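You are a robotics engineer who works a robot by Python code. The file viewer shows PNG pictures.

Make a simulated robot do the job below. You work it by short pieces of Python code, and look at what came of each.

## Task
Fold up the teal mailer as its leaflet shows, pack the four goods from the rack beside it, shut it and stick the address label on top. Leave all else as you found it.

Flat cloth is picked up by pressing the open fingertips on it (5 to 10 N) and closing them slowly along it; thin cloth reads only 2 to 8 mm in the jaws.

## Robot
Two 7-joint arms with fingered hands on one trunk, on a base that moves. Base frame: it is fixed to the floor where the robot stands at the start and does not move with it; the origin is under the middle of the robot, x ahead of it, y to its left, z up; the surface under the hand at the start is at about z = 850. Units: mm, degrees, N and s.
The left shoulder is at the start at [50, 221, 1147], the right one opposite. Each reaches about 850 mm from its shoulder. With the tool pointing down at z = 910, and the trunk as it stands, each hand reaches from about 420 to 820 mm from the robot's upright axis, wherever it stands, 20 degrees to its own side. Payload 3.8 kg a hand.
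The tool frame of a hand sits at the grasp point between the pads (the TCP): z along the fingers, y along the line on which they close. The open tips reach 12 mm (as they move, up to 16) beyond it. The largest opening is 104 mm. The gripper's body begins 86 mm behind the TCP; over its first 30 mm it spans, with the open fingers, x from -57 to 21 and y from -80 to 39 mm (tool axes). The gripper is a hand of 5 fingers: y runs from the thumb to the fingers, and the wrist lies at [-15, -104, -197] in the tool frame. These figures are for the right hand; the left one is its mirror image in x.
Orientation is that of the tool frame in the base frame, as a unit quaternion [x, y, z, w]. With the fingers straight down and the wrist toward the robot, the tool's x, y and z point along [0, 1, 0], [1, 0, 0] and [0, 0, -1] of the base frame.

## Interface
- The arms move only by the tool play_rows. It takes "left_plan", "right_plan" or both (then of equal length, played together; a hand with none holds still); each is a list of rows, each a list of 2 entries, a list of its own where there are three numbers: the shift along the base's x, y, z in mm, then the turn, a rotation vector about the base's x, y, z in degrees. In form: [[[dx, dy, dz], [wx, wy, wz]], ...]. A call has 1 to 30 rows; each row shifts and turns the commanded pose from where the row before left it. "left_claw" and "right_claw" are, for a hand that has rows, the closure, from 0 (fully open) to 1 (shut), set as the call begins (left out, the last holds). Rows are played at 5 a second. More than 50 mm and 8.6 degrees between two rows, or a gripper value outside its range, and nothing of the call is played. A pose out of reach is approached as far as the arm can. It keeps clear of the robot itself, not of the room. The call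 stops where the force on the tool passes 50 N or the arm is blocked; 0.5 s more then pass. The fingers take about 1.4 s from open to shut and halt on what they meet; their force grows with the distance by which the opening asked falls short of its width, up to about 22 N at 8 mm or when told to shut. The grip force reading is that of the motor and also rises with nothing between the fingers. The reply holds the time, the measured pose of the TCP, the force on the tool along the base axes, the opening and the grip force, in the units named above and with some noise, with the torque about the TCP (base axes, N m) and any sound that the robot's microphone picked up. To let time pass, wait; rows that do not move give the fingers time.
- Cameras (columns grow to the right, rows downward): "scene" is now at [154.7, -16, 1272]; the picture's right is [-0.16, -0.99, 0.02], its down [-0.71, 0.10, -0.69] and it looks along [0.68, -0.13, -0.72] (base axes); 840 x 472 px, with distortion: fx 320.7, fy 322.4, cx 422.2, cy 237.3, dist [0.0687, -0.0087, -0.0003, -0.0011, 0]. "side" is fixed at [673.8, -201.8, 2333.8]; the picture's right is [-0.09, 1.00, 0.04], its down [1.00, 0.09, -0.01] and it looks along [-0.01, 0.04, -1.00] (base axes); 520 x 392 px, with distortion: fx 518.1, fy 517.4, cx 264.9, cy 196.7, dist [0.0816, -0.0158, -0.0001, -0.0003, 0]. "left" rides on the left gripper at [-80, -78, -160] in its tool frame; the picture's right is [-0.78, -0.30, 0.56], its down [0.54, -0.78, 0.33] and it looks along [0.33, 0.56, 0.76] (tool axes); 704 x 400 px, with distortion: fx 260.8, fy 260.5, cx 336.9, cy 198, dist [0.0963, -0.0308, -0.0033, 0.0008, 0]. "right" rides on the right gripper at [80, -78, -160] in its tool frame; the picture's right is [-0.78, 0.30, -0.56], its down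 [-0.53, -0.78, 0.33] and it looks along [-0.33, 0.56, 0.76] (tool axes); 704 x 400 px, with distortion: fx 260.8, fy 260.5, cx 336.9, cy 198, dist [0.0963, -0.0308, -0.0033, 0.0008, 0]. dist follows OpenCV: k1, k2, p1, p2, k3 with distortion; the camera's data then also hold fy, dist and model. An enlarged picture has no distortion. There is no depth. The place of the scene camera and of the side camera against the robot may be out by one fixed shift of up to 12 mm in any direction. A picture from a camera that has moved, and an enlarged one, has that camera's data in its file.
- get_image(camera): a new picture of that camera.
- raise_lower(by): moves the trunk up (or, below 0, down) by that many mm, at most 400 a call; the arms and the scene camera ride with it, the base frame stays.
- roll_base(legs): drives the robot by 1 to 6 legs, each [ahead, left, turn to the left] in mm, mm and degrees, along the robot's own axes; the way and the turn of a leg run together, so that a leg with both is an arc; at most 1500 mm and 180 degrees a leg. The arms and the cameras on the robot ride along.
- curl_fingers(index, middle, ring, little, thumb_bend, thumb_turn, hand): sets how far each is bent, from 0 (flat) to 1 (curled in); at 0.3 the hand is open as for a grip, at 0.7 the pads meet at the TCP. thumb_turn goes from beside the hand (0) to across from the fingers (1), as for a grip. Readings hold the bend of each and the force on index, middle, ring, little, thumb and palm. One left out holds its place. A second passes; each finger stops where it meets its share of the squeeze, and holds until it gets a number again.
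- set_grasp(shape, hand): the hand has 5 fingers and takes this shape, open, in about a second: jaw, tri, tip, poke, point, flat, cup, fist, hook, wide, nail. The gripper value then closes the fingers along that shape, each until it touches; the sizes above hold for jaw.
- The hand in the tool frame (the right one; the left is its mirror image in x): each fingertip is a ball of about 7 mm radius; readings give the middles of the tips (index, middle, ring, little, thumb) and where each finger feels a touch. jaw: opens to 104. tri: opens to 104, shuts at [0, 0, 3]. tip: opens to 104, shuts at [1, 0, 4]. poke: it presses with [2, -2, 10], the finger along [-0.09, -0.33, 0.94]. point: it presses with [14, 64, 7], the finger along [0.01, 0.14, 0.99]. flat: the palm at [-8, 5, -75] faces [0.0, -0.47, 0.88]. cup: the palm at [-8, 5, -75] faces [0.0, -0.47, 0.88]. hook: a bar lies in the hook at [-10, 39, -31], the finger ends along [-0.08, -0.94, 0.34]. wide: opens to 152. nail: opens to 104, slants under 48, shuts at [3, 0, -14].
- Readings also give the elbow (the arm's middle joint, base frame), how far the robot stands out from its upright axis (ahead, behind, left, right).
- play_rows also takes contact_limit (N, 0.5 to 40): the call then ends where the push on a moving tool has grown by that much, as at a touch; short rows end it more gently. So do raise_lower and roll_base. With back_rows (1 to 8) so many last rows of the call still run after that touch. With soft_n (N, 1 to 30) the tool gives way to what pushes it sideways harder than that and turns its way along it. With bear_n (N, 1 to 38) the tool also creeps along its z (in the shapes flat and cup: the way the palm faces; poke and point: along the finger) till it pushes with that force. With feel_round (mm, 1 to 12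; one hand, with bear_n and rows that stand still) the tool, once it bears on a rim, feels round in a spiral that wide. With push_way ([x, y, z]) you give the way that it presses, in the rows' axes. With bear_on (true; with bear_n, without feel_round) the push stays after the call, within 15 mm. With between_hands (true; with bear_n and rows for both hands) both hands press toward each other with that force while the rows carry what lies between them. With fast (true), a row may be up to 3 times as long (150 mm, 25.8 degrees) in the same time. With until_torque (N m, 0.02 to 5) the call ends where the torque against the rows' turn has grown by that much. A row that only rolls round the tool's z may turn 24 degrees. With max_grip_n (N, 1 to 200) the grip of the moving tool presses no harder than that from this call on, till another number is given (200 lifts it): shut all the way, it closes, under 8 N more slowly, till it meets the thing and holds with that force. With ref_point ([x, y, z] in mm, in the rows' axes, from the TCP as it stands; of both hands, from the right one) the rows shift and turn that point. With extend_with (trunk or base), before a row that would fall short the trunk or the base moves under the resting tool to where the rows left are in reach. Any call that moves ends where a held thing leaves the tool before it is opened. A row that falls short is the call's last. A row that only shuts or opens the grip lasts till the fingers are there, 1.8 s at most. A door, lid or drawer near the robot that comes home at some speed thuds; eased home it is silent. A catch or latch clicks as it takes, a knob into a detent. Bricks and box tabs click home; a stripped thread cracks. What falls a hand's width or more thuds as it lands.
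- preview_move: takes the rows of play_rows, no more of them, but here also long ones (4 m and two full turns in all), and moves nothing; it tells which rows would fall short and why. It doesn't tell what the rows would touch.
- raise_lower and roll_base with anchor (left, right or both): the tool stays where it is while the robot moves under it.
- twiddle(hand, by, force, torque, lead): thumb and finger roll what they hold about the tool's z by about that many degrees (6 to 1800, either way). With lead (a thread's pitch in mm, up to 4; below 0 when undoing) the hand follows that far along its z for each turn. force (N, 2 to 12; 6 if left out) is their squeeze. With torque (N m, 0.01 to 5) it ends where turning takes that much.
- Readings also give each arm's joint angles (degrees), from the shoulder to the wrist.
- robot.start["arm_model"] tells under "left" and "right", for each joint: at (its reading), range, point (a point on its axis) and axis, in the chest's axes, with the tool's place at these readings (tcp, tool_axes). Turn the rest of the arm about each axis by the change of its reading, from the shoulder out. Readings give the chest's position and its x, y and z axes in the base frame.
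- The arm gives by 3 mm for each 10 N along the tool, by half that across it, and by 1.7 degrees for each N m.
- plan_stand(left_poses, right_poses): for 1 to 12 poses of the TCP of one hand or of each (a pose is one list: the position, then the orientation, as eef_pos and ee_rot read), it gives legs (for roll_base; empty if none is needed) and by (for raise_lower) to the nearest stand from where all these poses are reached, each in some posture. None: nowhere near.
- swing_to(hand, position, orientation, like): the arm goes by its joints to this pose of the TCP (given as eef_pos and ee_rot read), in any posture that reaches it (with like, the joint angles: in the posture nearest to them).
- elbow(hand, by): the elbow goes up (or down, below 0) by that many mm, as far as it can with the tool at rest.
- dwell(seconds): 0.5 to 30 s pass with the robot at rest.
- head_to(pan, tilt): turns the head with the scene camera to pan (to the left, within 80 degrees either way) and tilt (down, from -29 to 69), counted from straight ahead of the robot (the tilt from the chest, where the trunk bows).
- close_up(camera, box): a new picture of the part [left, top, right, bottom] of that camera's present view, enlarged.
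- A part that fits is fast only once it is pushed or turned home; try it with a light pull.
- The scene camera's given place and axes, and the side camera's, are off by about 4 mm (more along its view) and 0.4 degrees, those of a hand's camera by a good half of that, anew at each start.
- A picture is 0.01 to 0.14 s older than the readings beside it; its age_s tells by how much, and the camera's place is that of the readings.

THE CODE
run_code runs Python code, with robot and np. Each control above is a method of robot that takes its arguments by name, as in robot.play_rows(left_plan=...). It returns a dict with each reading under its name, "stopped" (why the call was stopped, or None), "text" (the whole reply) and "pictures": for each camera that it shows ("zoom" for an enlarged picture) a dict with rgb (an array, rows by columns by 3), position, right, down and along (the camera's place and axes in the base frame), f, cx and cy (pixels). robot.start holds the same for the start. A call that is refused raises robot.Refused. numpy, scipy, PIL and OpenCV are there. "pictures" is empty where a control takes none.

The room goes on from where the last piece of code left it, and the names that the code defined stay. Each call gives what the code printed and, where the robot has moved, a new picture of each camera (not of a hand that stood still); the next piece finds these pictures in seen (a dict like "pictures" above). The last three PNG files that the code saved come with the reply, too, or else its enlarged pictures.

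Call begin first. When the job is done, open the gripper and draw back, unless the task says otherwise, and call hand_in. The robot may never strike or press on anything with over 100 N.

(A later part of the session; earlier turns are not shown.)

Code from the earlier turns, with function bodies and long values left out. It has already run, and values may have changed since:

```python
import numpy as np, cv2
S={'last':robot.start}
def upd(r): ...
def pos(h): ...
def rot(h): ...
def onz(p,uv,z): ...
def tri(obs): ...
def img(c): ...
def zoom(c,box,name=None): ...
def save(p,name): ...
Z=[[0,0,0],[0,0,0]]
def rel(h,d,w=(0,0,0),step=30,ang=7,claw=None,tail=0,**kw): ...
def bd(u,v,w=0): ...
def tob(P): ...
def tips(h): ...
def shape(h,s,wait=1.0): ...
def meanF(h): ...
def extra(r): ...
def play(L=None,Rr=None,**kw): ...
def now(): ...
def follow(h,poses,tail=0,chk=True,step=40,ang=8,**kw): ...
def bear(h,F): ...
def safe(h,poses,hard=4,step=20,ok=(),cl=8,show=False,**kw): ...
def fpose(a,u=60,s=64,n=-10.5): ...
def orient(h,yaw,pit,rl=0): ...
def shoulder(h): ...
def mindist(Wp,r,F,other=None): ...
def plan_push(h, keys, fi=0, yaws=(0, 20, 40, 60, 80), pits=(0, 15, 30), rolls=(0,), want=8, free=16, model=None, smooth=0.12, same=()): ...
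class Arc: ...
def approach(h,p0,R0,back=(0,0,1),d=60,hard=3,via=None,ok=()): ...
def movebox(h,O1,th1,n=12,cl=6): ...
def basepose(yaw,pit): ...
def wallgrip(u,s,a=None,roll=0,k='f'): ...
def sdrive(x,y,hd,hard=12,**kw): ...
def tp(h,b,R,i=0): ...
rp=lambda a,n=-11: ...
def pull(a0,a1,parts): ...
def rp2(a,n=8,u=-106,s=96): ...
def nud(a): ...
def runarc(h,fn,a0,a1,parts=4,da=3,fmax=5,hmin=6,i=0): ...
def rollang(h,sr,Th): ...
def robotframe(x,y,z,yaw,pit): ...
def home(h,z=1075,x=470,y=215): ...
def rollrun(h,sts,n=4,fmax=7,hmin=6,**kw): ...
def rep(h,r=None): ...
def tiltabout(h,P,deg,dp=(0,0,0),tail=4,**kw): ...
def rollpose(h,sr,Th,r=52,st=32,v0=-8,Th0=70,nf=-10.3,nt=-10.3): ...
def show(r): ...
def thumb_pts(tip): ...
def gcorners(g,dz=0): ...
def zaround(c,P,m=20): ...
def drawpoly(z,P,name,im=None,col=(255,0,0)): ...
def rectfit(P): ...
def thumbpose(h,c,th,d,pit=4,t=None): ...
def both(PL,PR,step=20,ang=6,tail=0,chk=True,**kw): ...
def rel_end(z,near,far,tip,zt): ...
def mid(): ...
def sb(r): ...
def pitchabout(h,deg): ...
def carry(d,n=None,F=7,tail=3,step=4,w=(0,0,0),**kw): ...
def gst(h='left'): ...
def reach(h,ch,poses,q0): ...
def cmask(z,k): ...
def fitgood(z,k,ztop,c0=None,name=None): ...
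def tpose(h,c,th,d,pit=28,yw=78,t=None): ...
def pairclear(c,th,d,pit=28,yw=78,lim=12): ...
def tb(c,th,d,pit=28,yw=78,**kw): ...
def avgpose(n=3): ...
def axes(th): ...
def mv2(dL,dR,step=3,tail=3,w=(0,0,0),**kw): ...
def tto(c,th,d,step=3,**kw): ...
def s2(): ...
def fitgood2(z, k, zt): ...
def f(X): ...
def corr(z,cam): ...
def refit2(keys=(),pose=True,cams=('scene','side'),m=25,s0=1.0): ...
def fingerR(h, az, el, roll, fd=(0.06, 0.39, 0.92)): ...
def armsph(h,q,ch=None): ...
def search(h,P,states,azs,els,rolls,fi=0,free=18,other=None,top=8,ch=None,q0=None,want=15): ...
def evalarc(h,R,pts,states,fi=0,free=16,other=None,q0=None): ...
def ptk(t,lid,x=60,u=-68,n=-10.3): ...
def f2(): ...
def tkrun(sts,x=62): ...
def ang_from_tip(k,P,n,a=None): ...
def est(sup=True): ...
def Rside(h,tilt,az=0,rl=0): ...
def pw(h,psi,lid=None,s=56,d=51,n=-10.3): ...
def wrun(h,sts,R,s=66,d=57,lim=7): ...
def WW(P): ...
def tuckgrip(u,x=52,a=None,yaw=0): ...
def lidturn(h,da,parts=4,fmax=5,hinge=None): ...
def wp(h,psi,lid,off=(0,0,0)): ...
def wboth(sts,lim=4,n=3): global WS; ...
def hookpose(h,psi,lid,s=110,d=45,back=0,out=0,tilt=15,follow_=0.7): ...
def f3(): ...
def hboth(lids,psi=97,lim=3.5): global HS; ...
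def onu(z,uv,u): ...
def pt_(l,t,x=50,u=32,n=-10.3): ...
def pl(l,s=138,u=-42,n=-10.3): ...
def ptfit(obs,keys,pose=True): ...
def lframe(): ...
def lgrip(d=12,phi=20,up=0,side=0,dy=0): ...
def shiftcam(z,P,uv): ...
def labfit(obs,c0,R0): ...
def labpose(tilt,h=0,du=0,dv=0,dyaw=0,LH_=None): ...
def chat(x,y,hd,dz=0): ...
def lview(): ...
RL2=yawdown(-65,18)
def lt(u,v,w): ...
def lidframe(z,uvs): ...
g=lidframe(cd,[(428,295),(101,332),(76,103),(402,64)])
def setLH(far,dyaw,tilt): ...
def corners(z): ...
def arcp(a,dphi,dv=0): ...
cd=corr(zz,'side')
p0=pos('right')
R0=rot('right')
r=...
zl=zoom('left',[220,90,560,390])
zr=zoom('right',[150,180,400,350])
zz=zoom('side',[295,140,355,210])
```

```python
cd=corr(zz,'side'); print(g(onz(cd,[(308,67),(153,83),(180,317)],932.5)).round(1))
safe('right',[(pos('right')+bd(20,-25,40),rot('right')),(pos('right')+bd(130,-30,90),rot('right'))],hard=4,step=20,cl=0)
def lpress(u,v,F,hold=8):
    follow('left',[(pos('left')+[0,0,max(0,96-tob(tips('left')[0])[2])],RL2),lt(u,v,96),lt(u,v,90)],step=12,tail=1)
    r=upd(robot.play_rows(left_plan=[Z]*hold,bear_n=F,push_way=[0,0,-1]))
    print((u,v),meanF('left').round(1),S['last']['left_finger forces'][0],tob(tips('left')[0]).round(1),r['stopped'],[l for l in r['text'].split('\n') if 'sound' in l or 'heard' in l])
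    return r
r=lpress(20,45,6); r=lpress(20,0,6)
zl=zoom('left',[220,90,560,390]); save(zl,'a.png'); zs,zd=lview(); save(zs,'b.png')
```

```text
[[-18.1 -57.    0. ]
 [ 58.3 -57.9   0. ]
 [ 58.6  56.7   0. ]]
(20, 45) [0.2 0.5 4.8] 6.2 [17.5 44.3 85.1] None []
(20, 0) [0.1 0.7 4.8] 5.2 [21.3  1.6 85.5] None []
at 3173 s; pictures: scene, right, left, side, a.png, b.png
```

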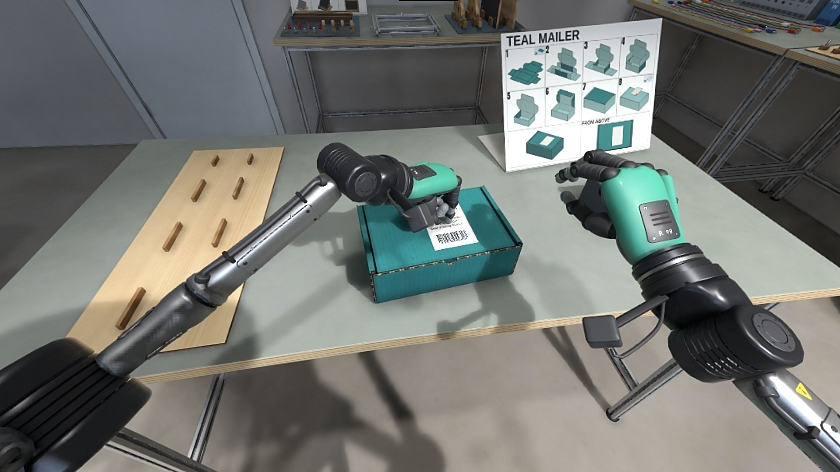

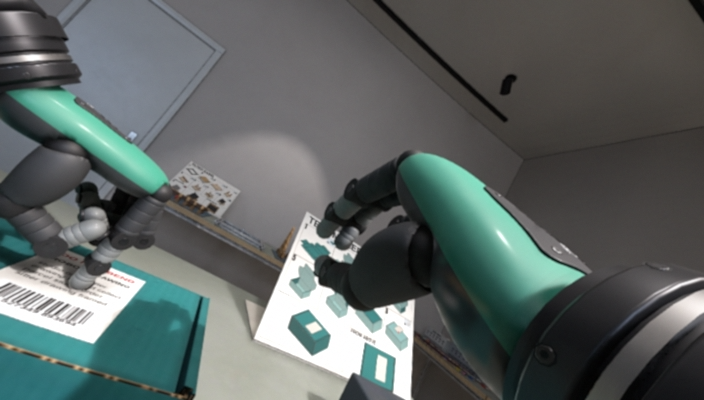

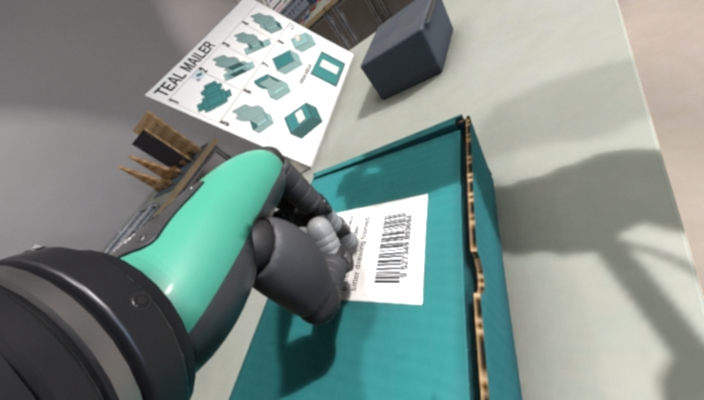

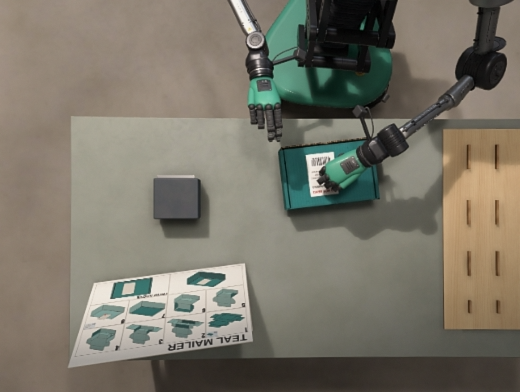

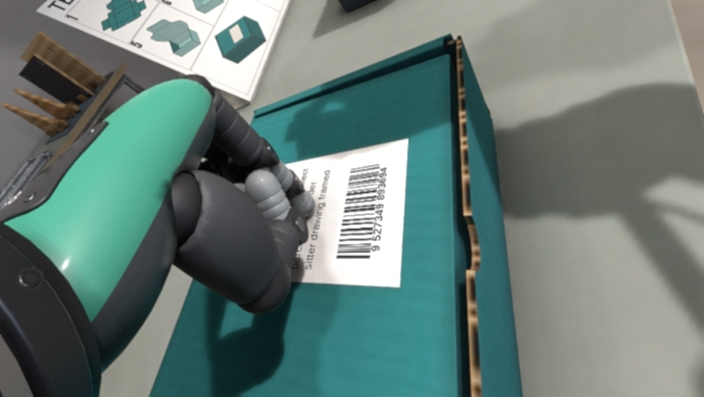

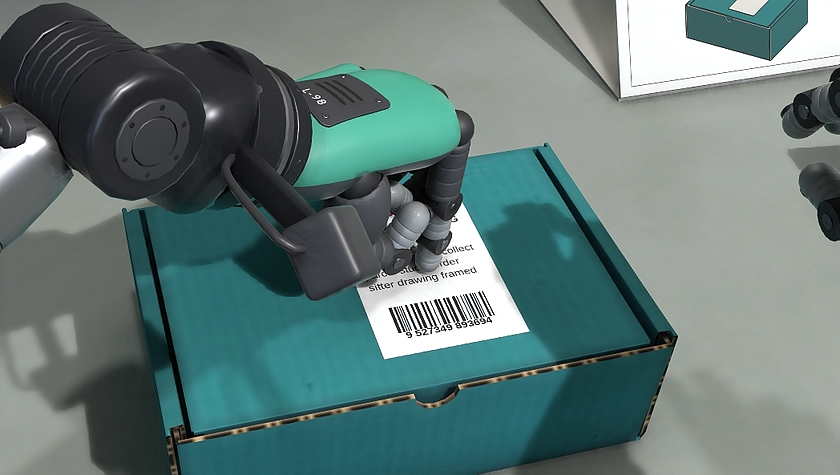

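```python
for u,v in [(-6,45),(47,45),(47,0),(-6,0),(20,-22),(-6,-45),(20,-45),(47,-45)]:
    r=lpress(u,v,7 if v>=0 else 6,hold=9)
    if r['stopped'] or tob(tips('left')[0])[2]<80: break
zl=zoom('left',[220,90,560,390]); save(zl,'a.png'); zs,zd=lview(); save(zs,'b.png')
```

```text
(-6, 45) [ 0.6 -0.2  5.7] 6.2 [-5.7 44.7 86. ] None []
(47, 45) [-1.8  1.2  6.4] 7.2 [49.3 43.2 85.7] None []
(47, 0) [0.6 0.8 6.1] 7.2 [44.8  2.7 86.3] None []
(-6, 0) [0.1 0.6 6.6] 6.6 [-3.6  0.  86.4] None []
(20, -22) [-0.4  0.2  5.2] 5.3 [ 19.3 -22.7  84.8] None []
(-6, -45) [-0.  -0.2  5.1] 7.0 [ -7.  -44.6  83.9] None []
(20, -45) [-0.9 -0.4  5.1] 4.3 [ 20.8 -46.4  84.4] None []
(47, -45) [-0.2 -0.7  4.6] 5.4 [ 47.8 -44.2  85.2] None []
at 3204 s; pictures: scene, left, side, a.png, b.png
```

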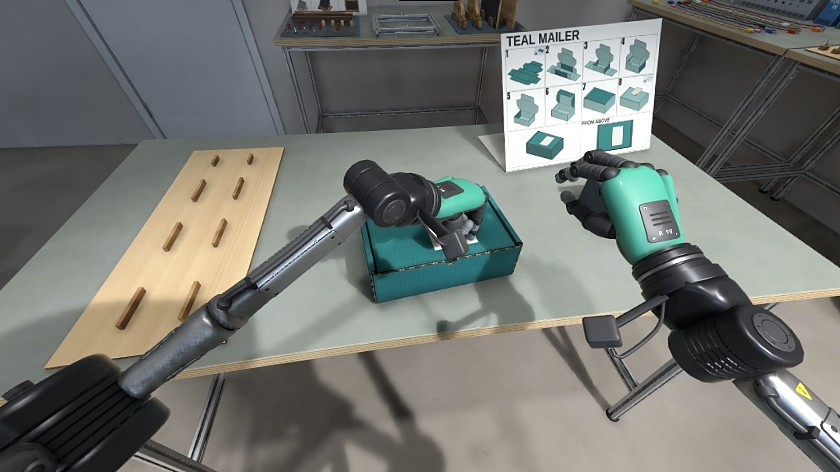

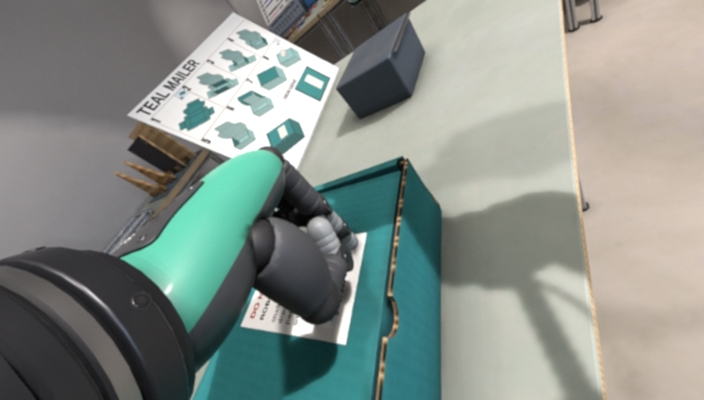

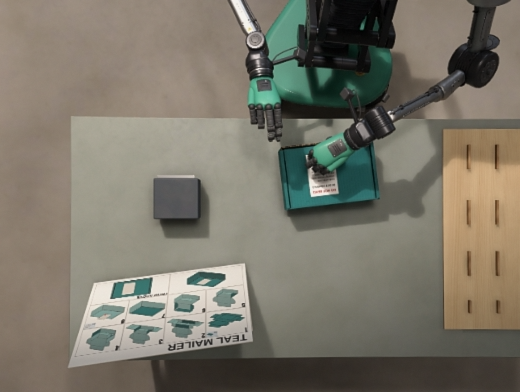

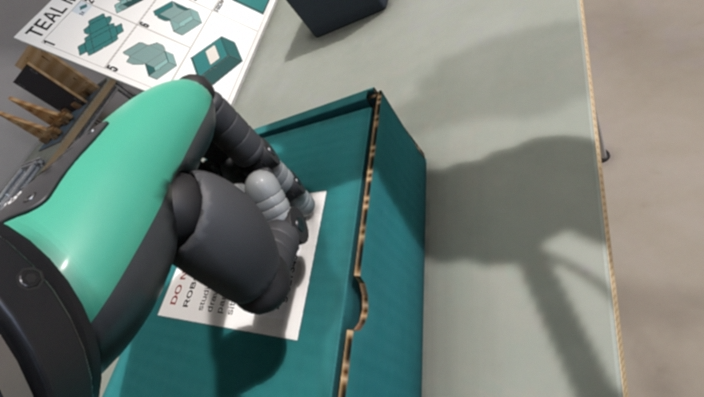

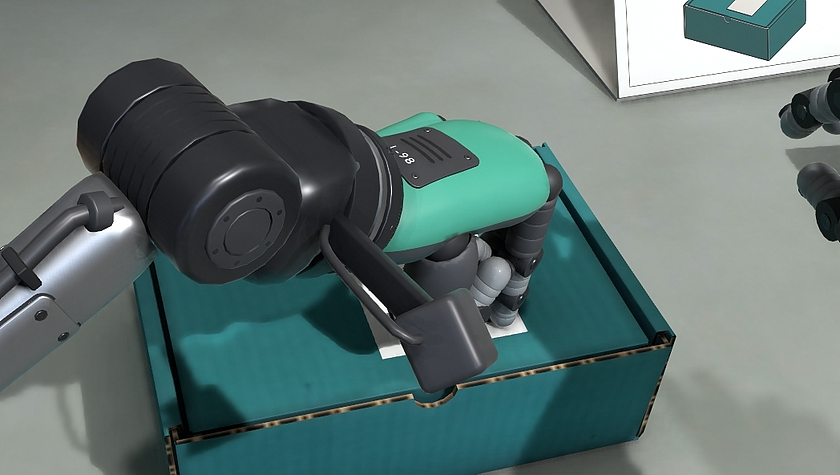

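```python
r=lpress(20,0,10,hold=12)
r=lpress(20,22,9,hold=9)
r=lpress(-6,-40,4,hold=6)
def wipe(d,n,F=4):
    r=upd(robot.play_rows(left_plan=[[(bd(*d)/n).tolist(),[0,0,0]]]*n,bear_n=F,push_way=[0,0,-1])); print(d,S['last']['left_wrist_force'],tob(tips('left')[0]).round(1),r['stopped'])
wipe((52,0,0),14); wipe((-26,40,0),12); wipe((0,42,0),12)
safe('left',[(pos('left')+[0,0,30],RL2),(pos('left')+bd(-170,-40,110),RL2)],hard=-20,step=25,cl=0)
zz=zoom('side',[262,125,400,225]); save(zz,'a.png'); zs,zd=lview(); save(zs,'b.png'); save(img('left'),'c.png')
```

```text
(20, 0) [-1.7  1.5  9.2] 9.6 [17.9  0.4 85.7] None []
(20, 22) [-0.3  1.4  8.4] 9.5 [20.5 20.4 86.6] None []
(-6, -40) [ 0.7 -0.3  3.5] 4.4 [ -5.1 -40.   84. ] None []
(52, 0, 0) [-1.6, 1.5, 3.6] [ 46.5 -37.5  82.7] None
(-26, 40, 0) [-0.9, -1.2, 4.4] [22.7  3.4 84.6] None
(0, 42, 0) [-0.8, 0.4, 4.6] [22.7 44.9 84.4] None
at 3227 s; pictures: scene, left, side, a.png, b.png, c.png
```

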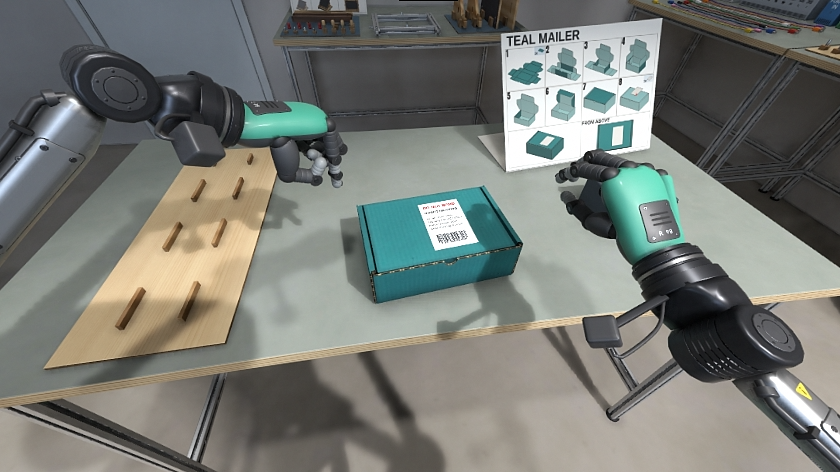

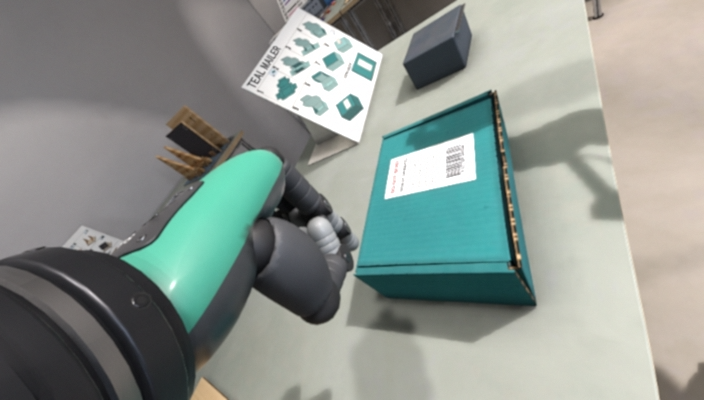

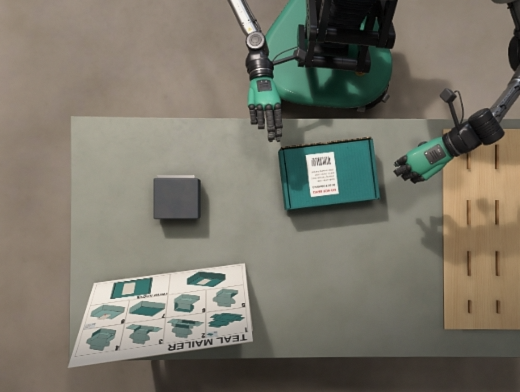

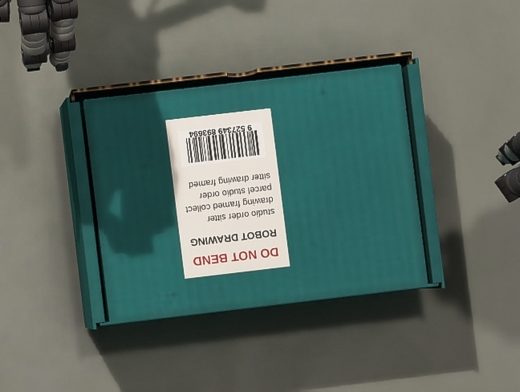

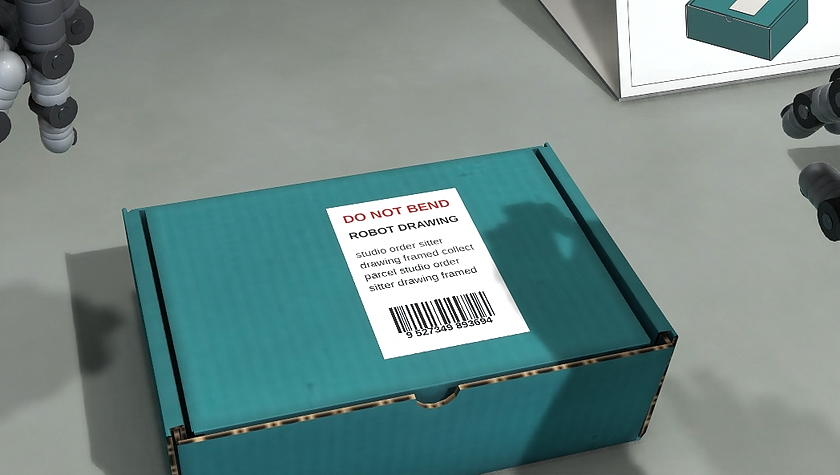

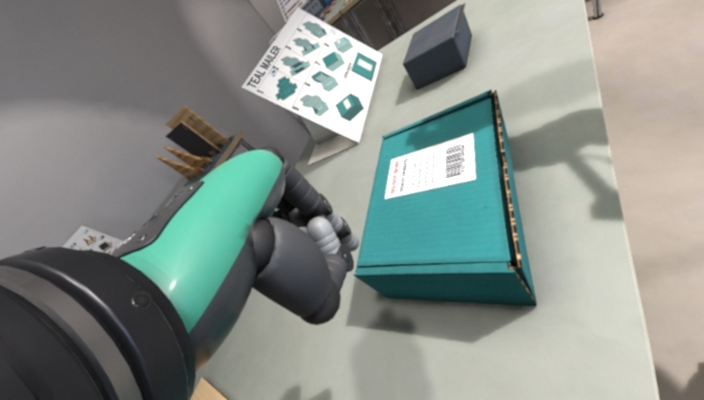

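```python
shape('left','jaw'); shape('right','jaw')
r=play([Z]*6,[Z]*6,left_claw=0,right_claw=0,max_grip_n=200)
safe('right',[(pos('right')+[0,-30,60],rot('right'))],hard=5,step=30,cl=0)
safe('left',[(pos('left')+[-30,40,50],rot('left'))],hard=5,step=30,cl=0)
sdrive(-220,80,0)
upd(robot.head_to(pan=-3,tilt=30))
r=upd(robot.dwell(seconds=30)); print(pos('left'),pos('right'),r['left_grip_width'],r['right_grip_width'],extra(r))
zz=zoom('side',[262,125,400,225]); save(zz,'a.png'); zs,zd=lview(); save(zs,'b.png')
cd=corr(zz,'side'); g2=lidframe(cd,[(427,287),(107,323),(83,100),(401,63)])
Lq=g2(onz(cd,[(270,108),(165,120),(184,278),(290,266)],932.5)); print(Lq.round(1),Lq.mean(0).round(1))
```

```text
base [-214.7, 82.7, -0.2] None stops so far: 1, the hardest at 53 N
[ 275.9  211.8 1100.4] [ 260.5 -171.7 1119.4] 97.7 102.6 left_mean force: [-0.05, 0.0, 0.0] / right_mean force: [0.04, -0.01, 0.04] / stops so far: 1, the hardest at 53 N
lid [[-116.5, 83.8], [116.5, 82.8], [115.1, -77.9], [-116.6, -78.9]] th 11.6 o [580.1  21.7 932.5]
[[-18.3 -57.2   0. ]
 [ 58.1 -57.1   0. ]
 [ 57.7  57.1   0. ]
 [-19.4  57.4   0. ]] [19.5  0.1  0. ]
at 3273 s; pictures: scene, right, left, side, a.png, b.png
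```

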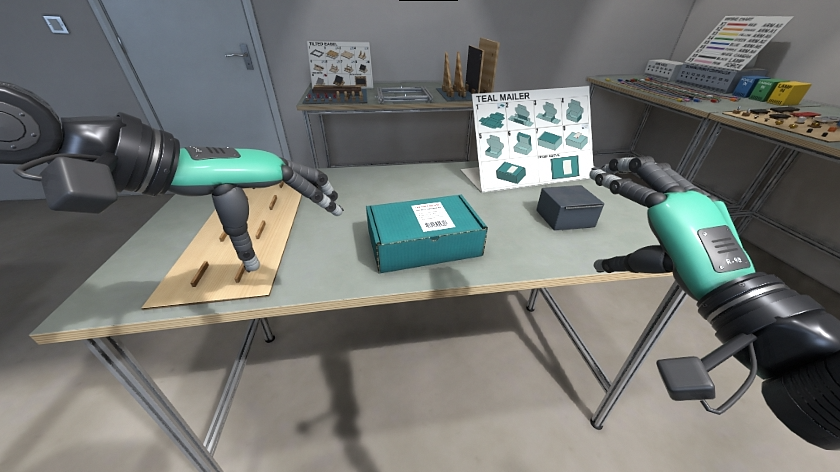

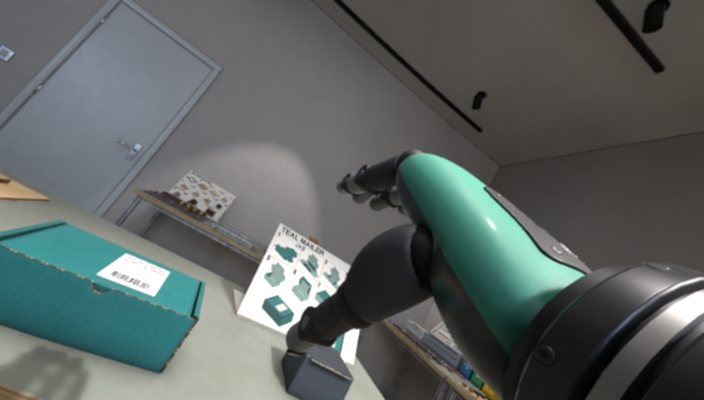

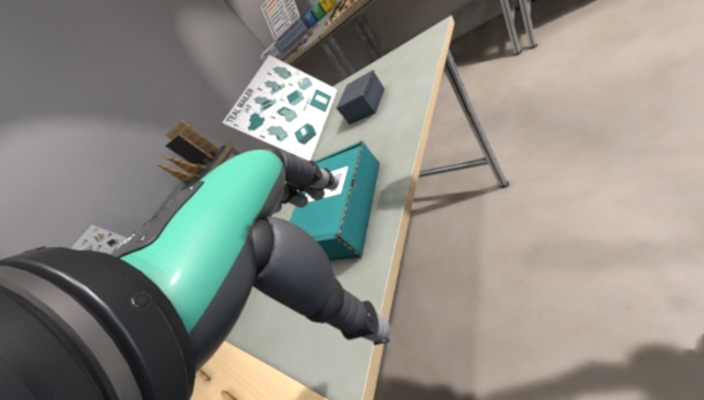

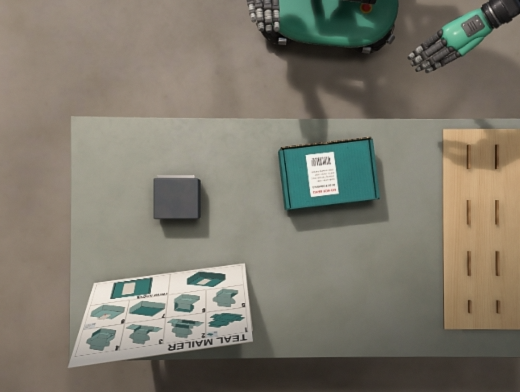

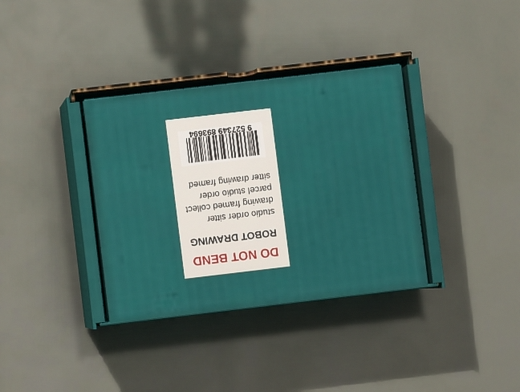

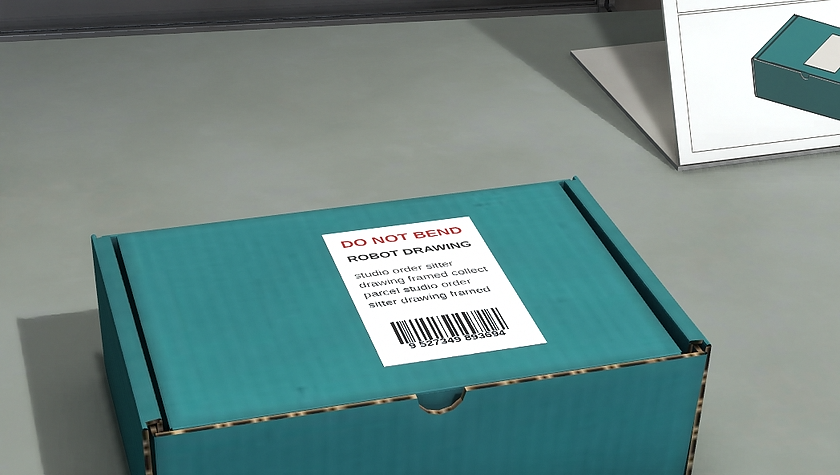

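Request:
hand_in()

```text
Handed in.
```

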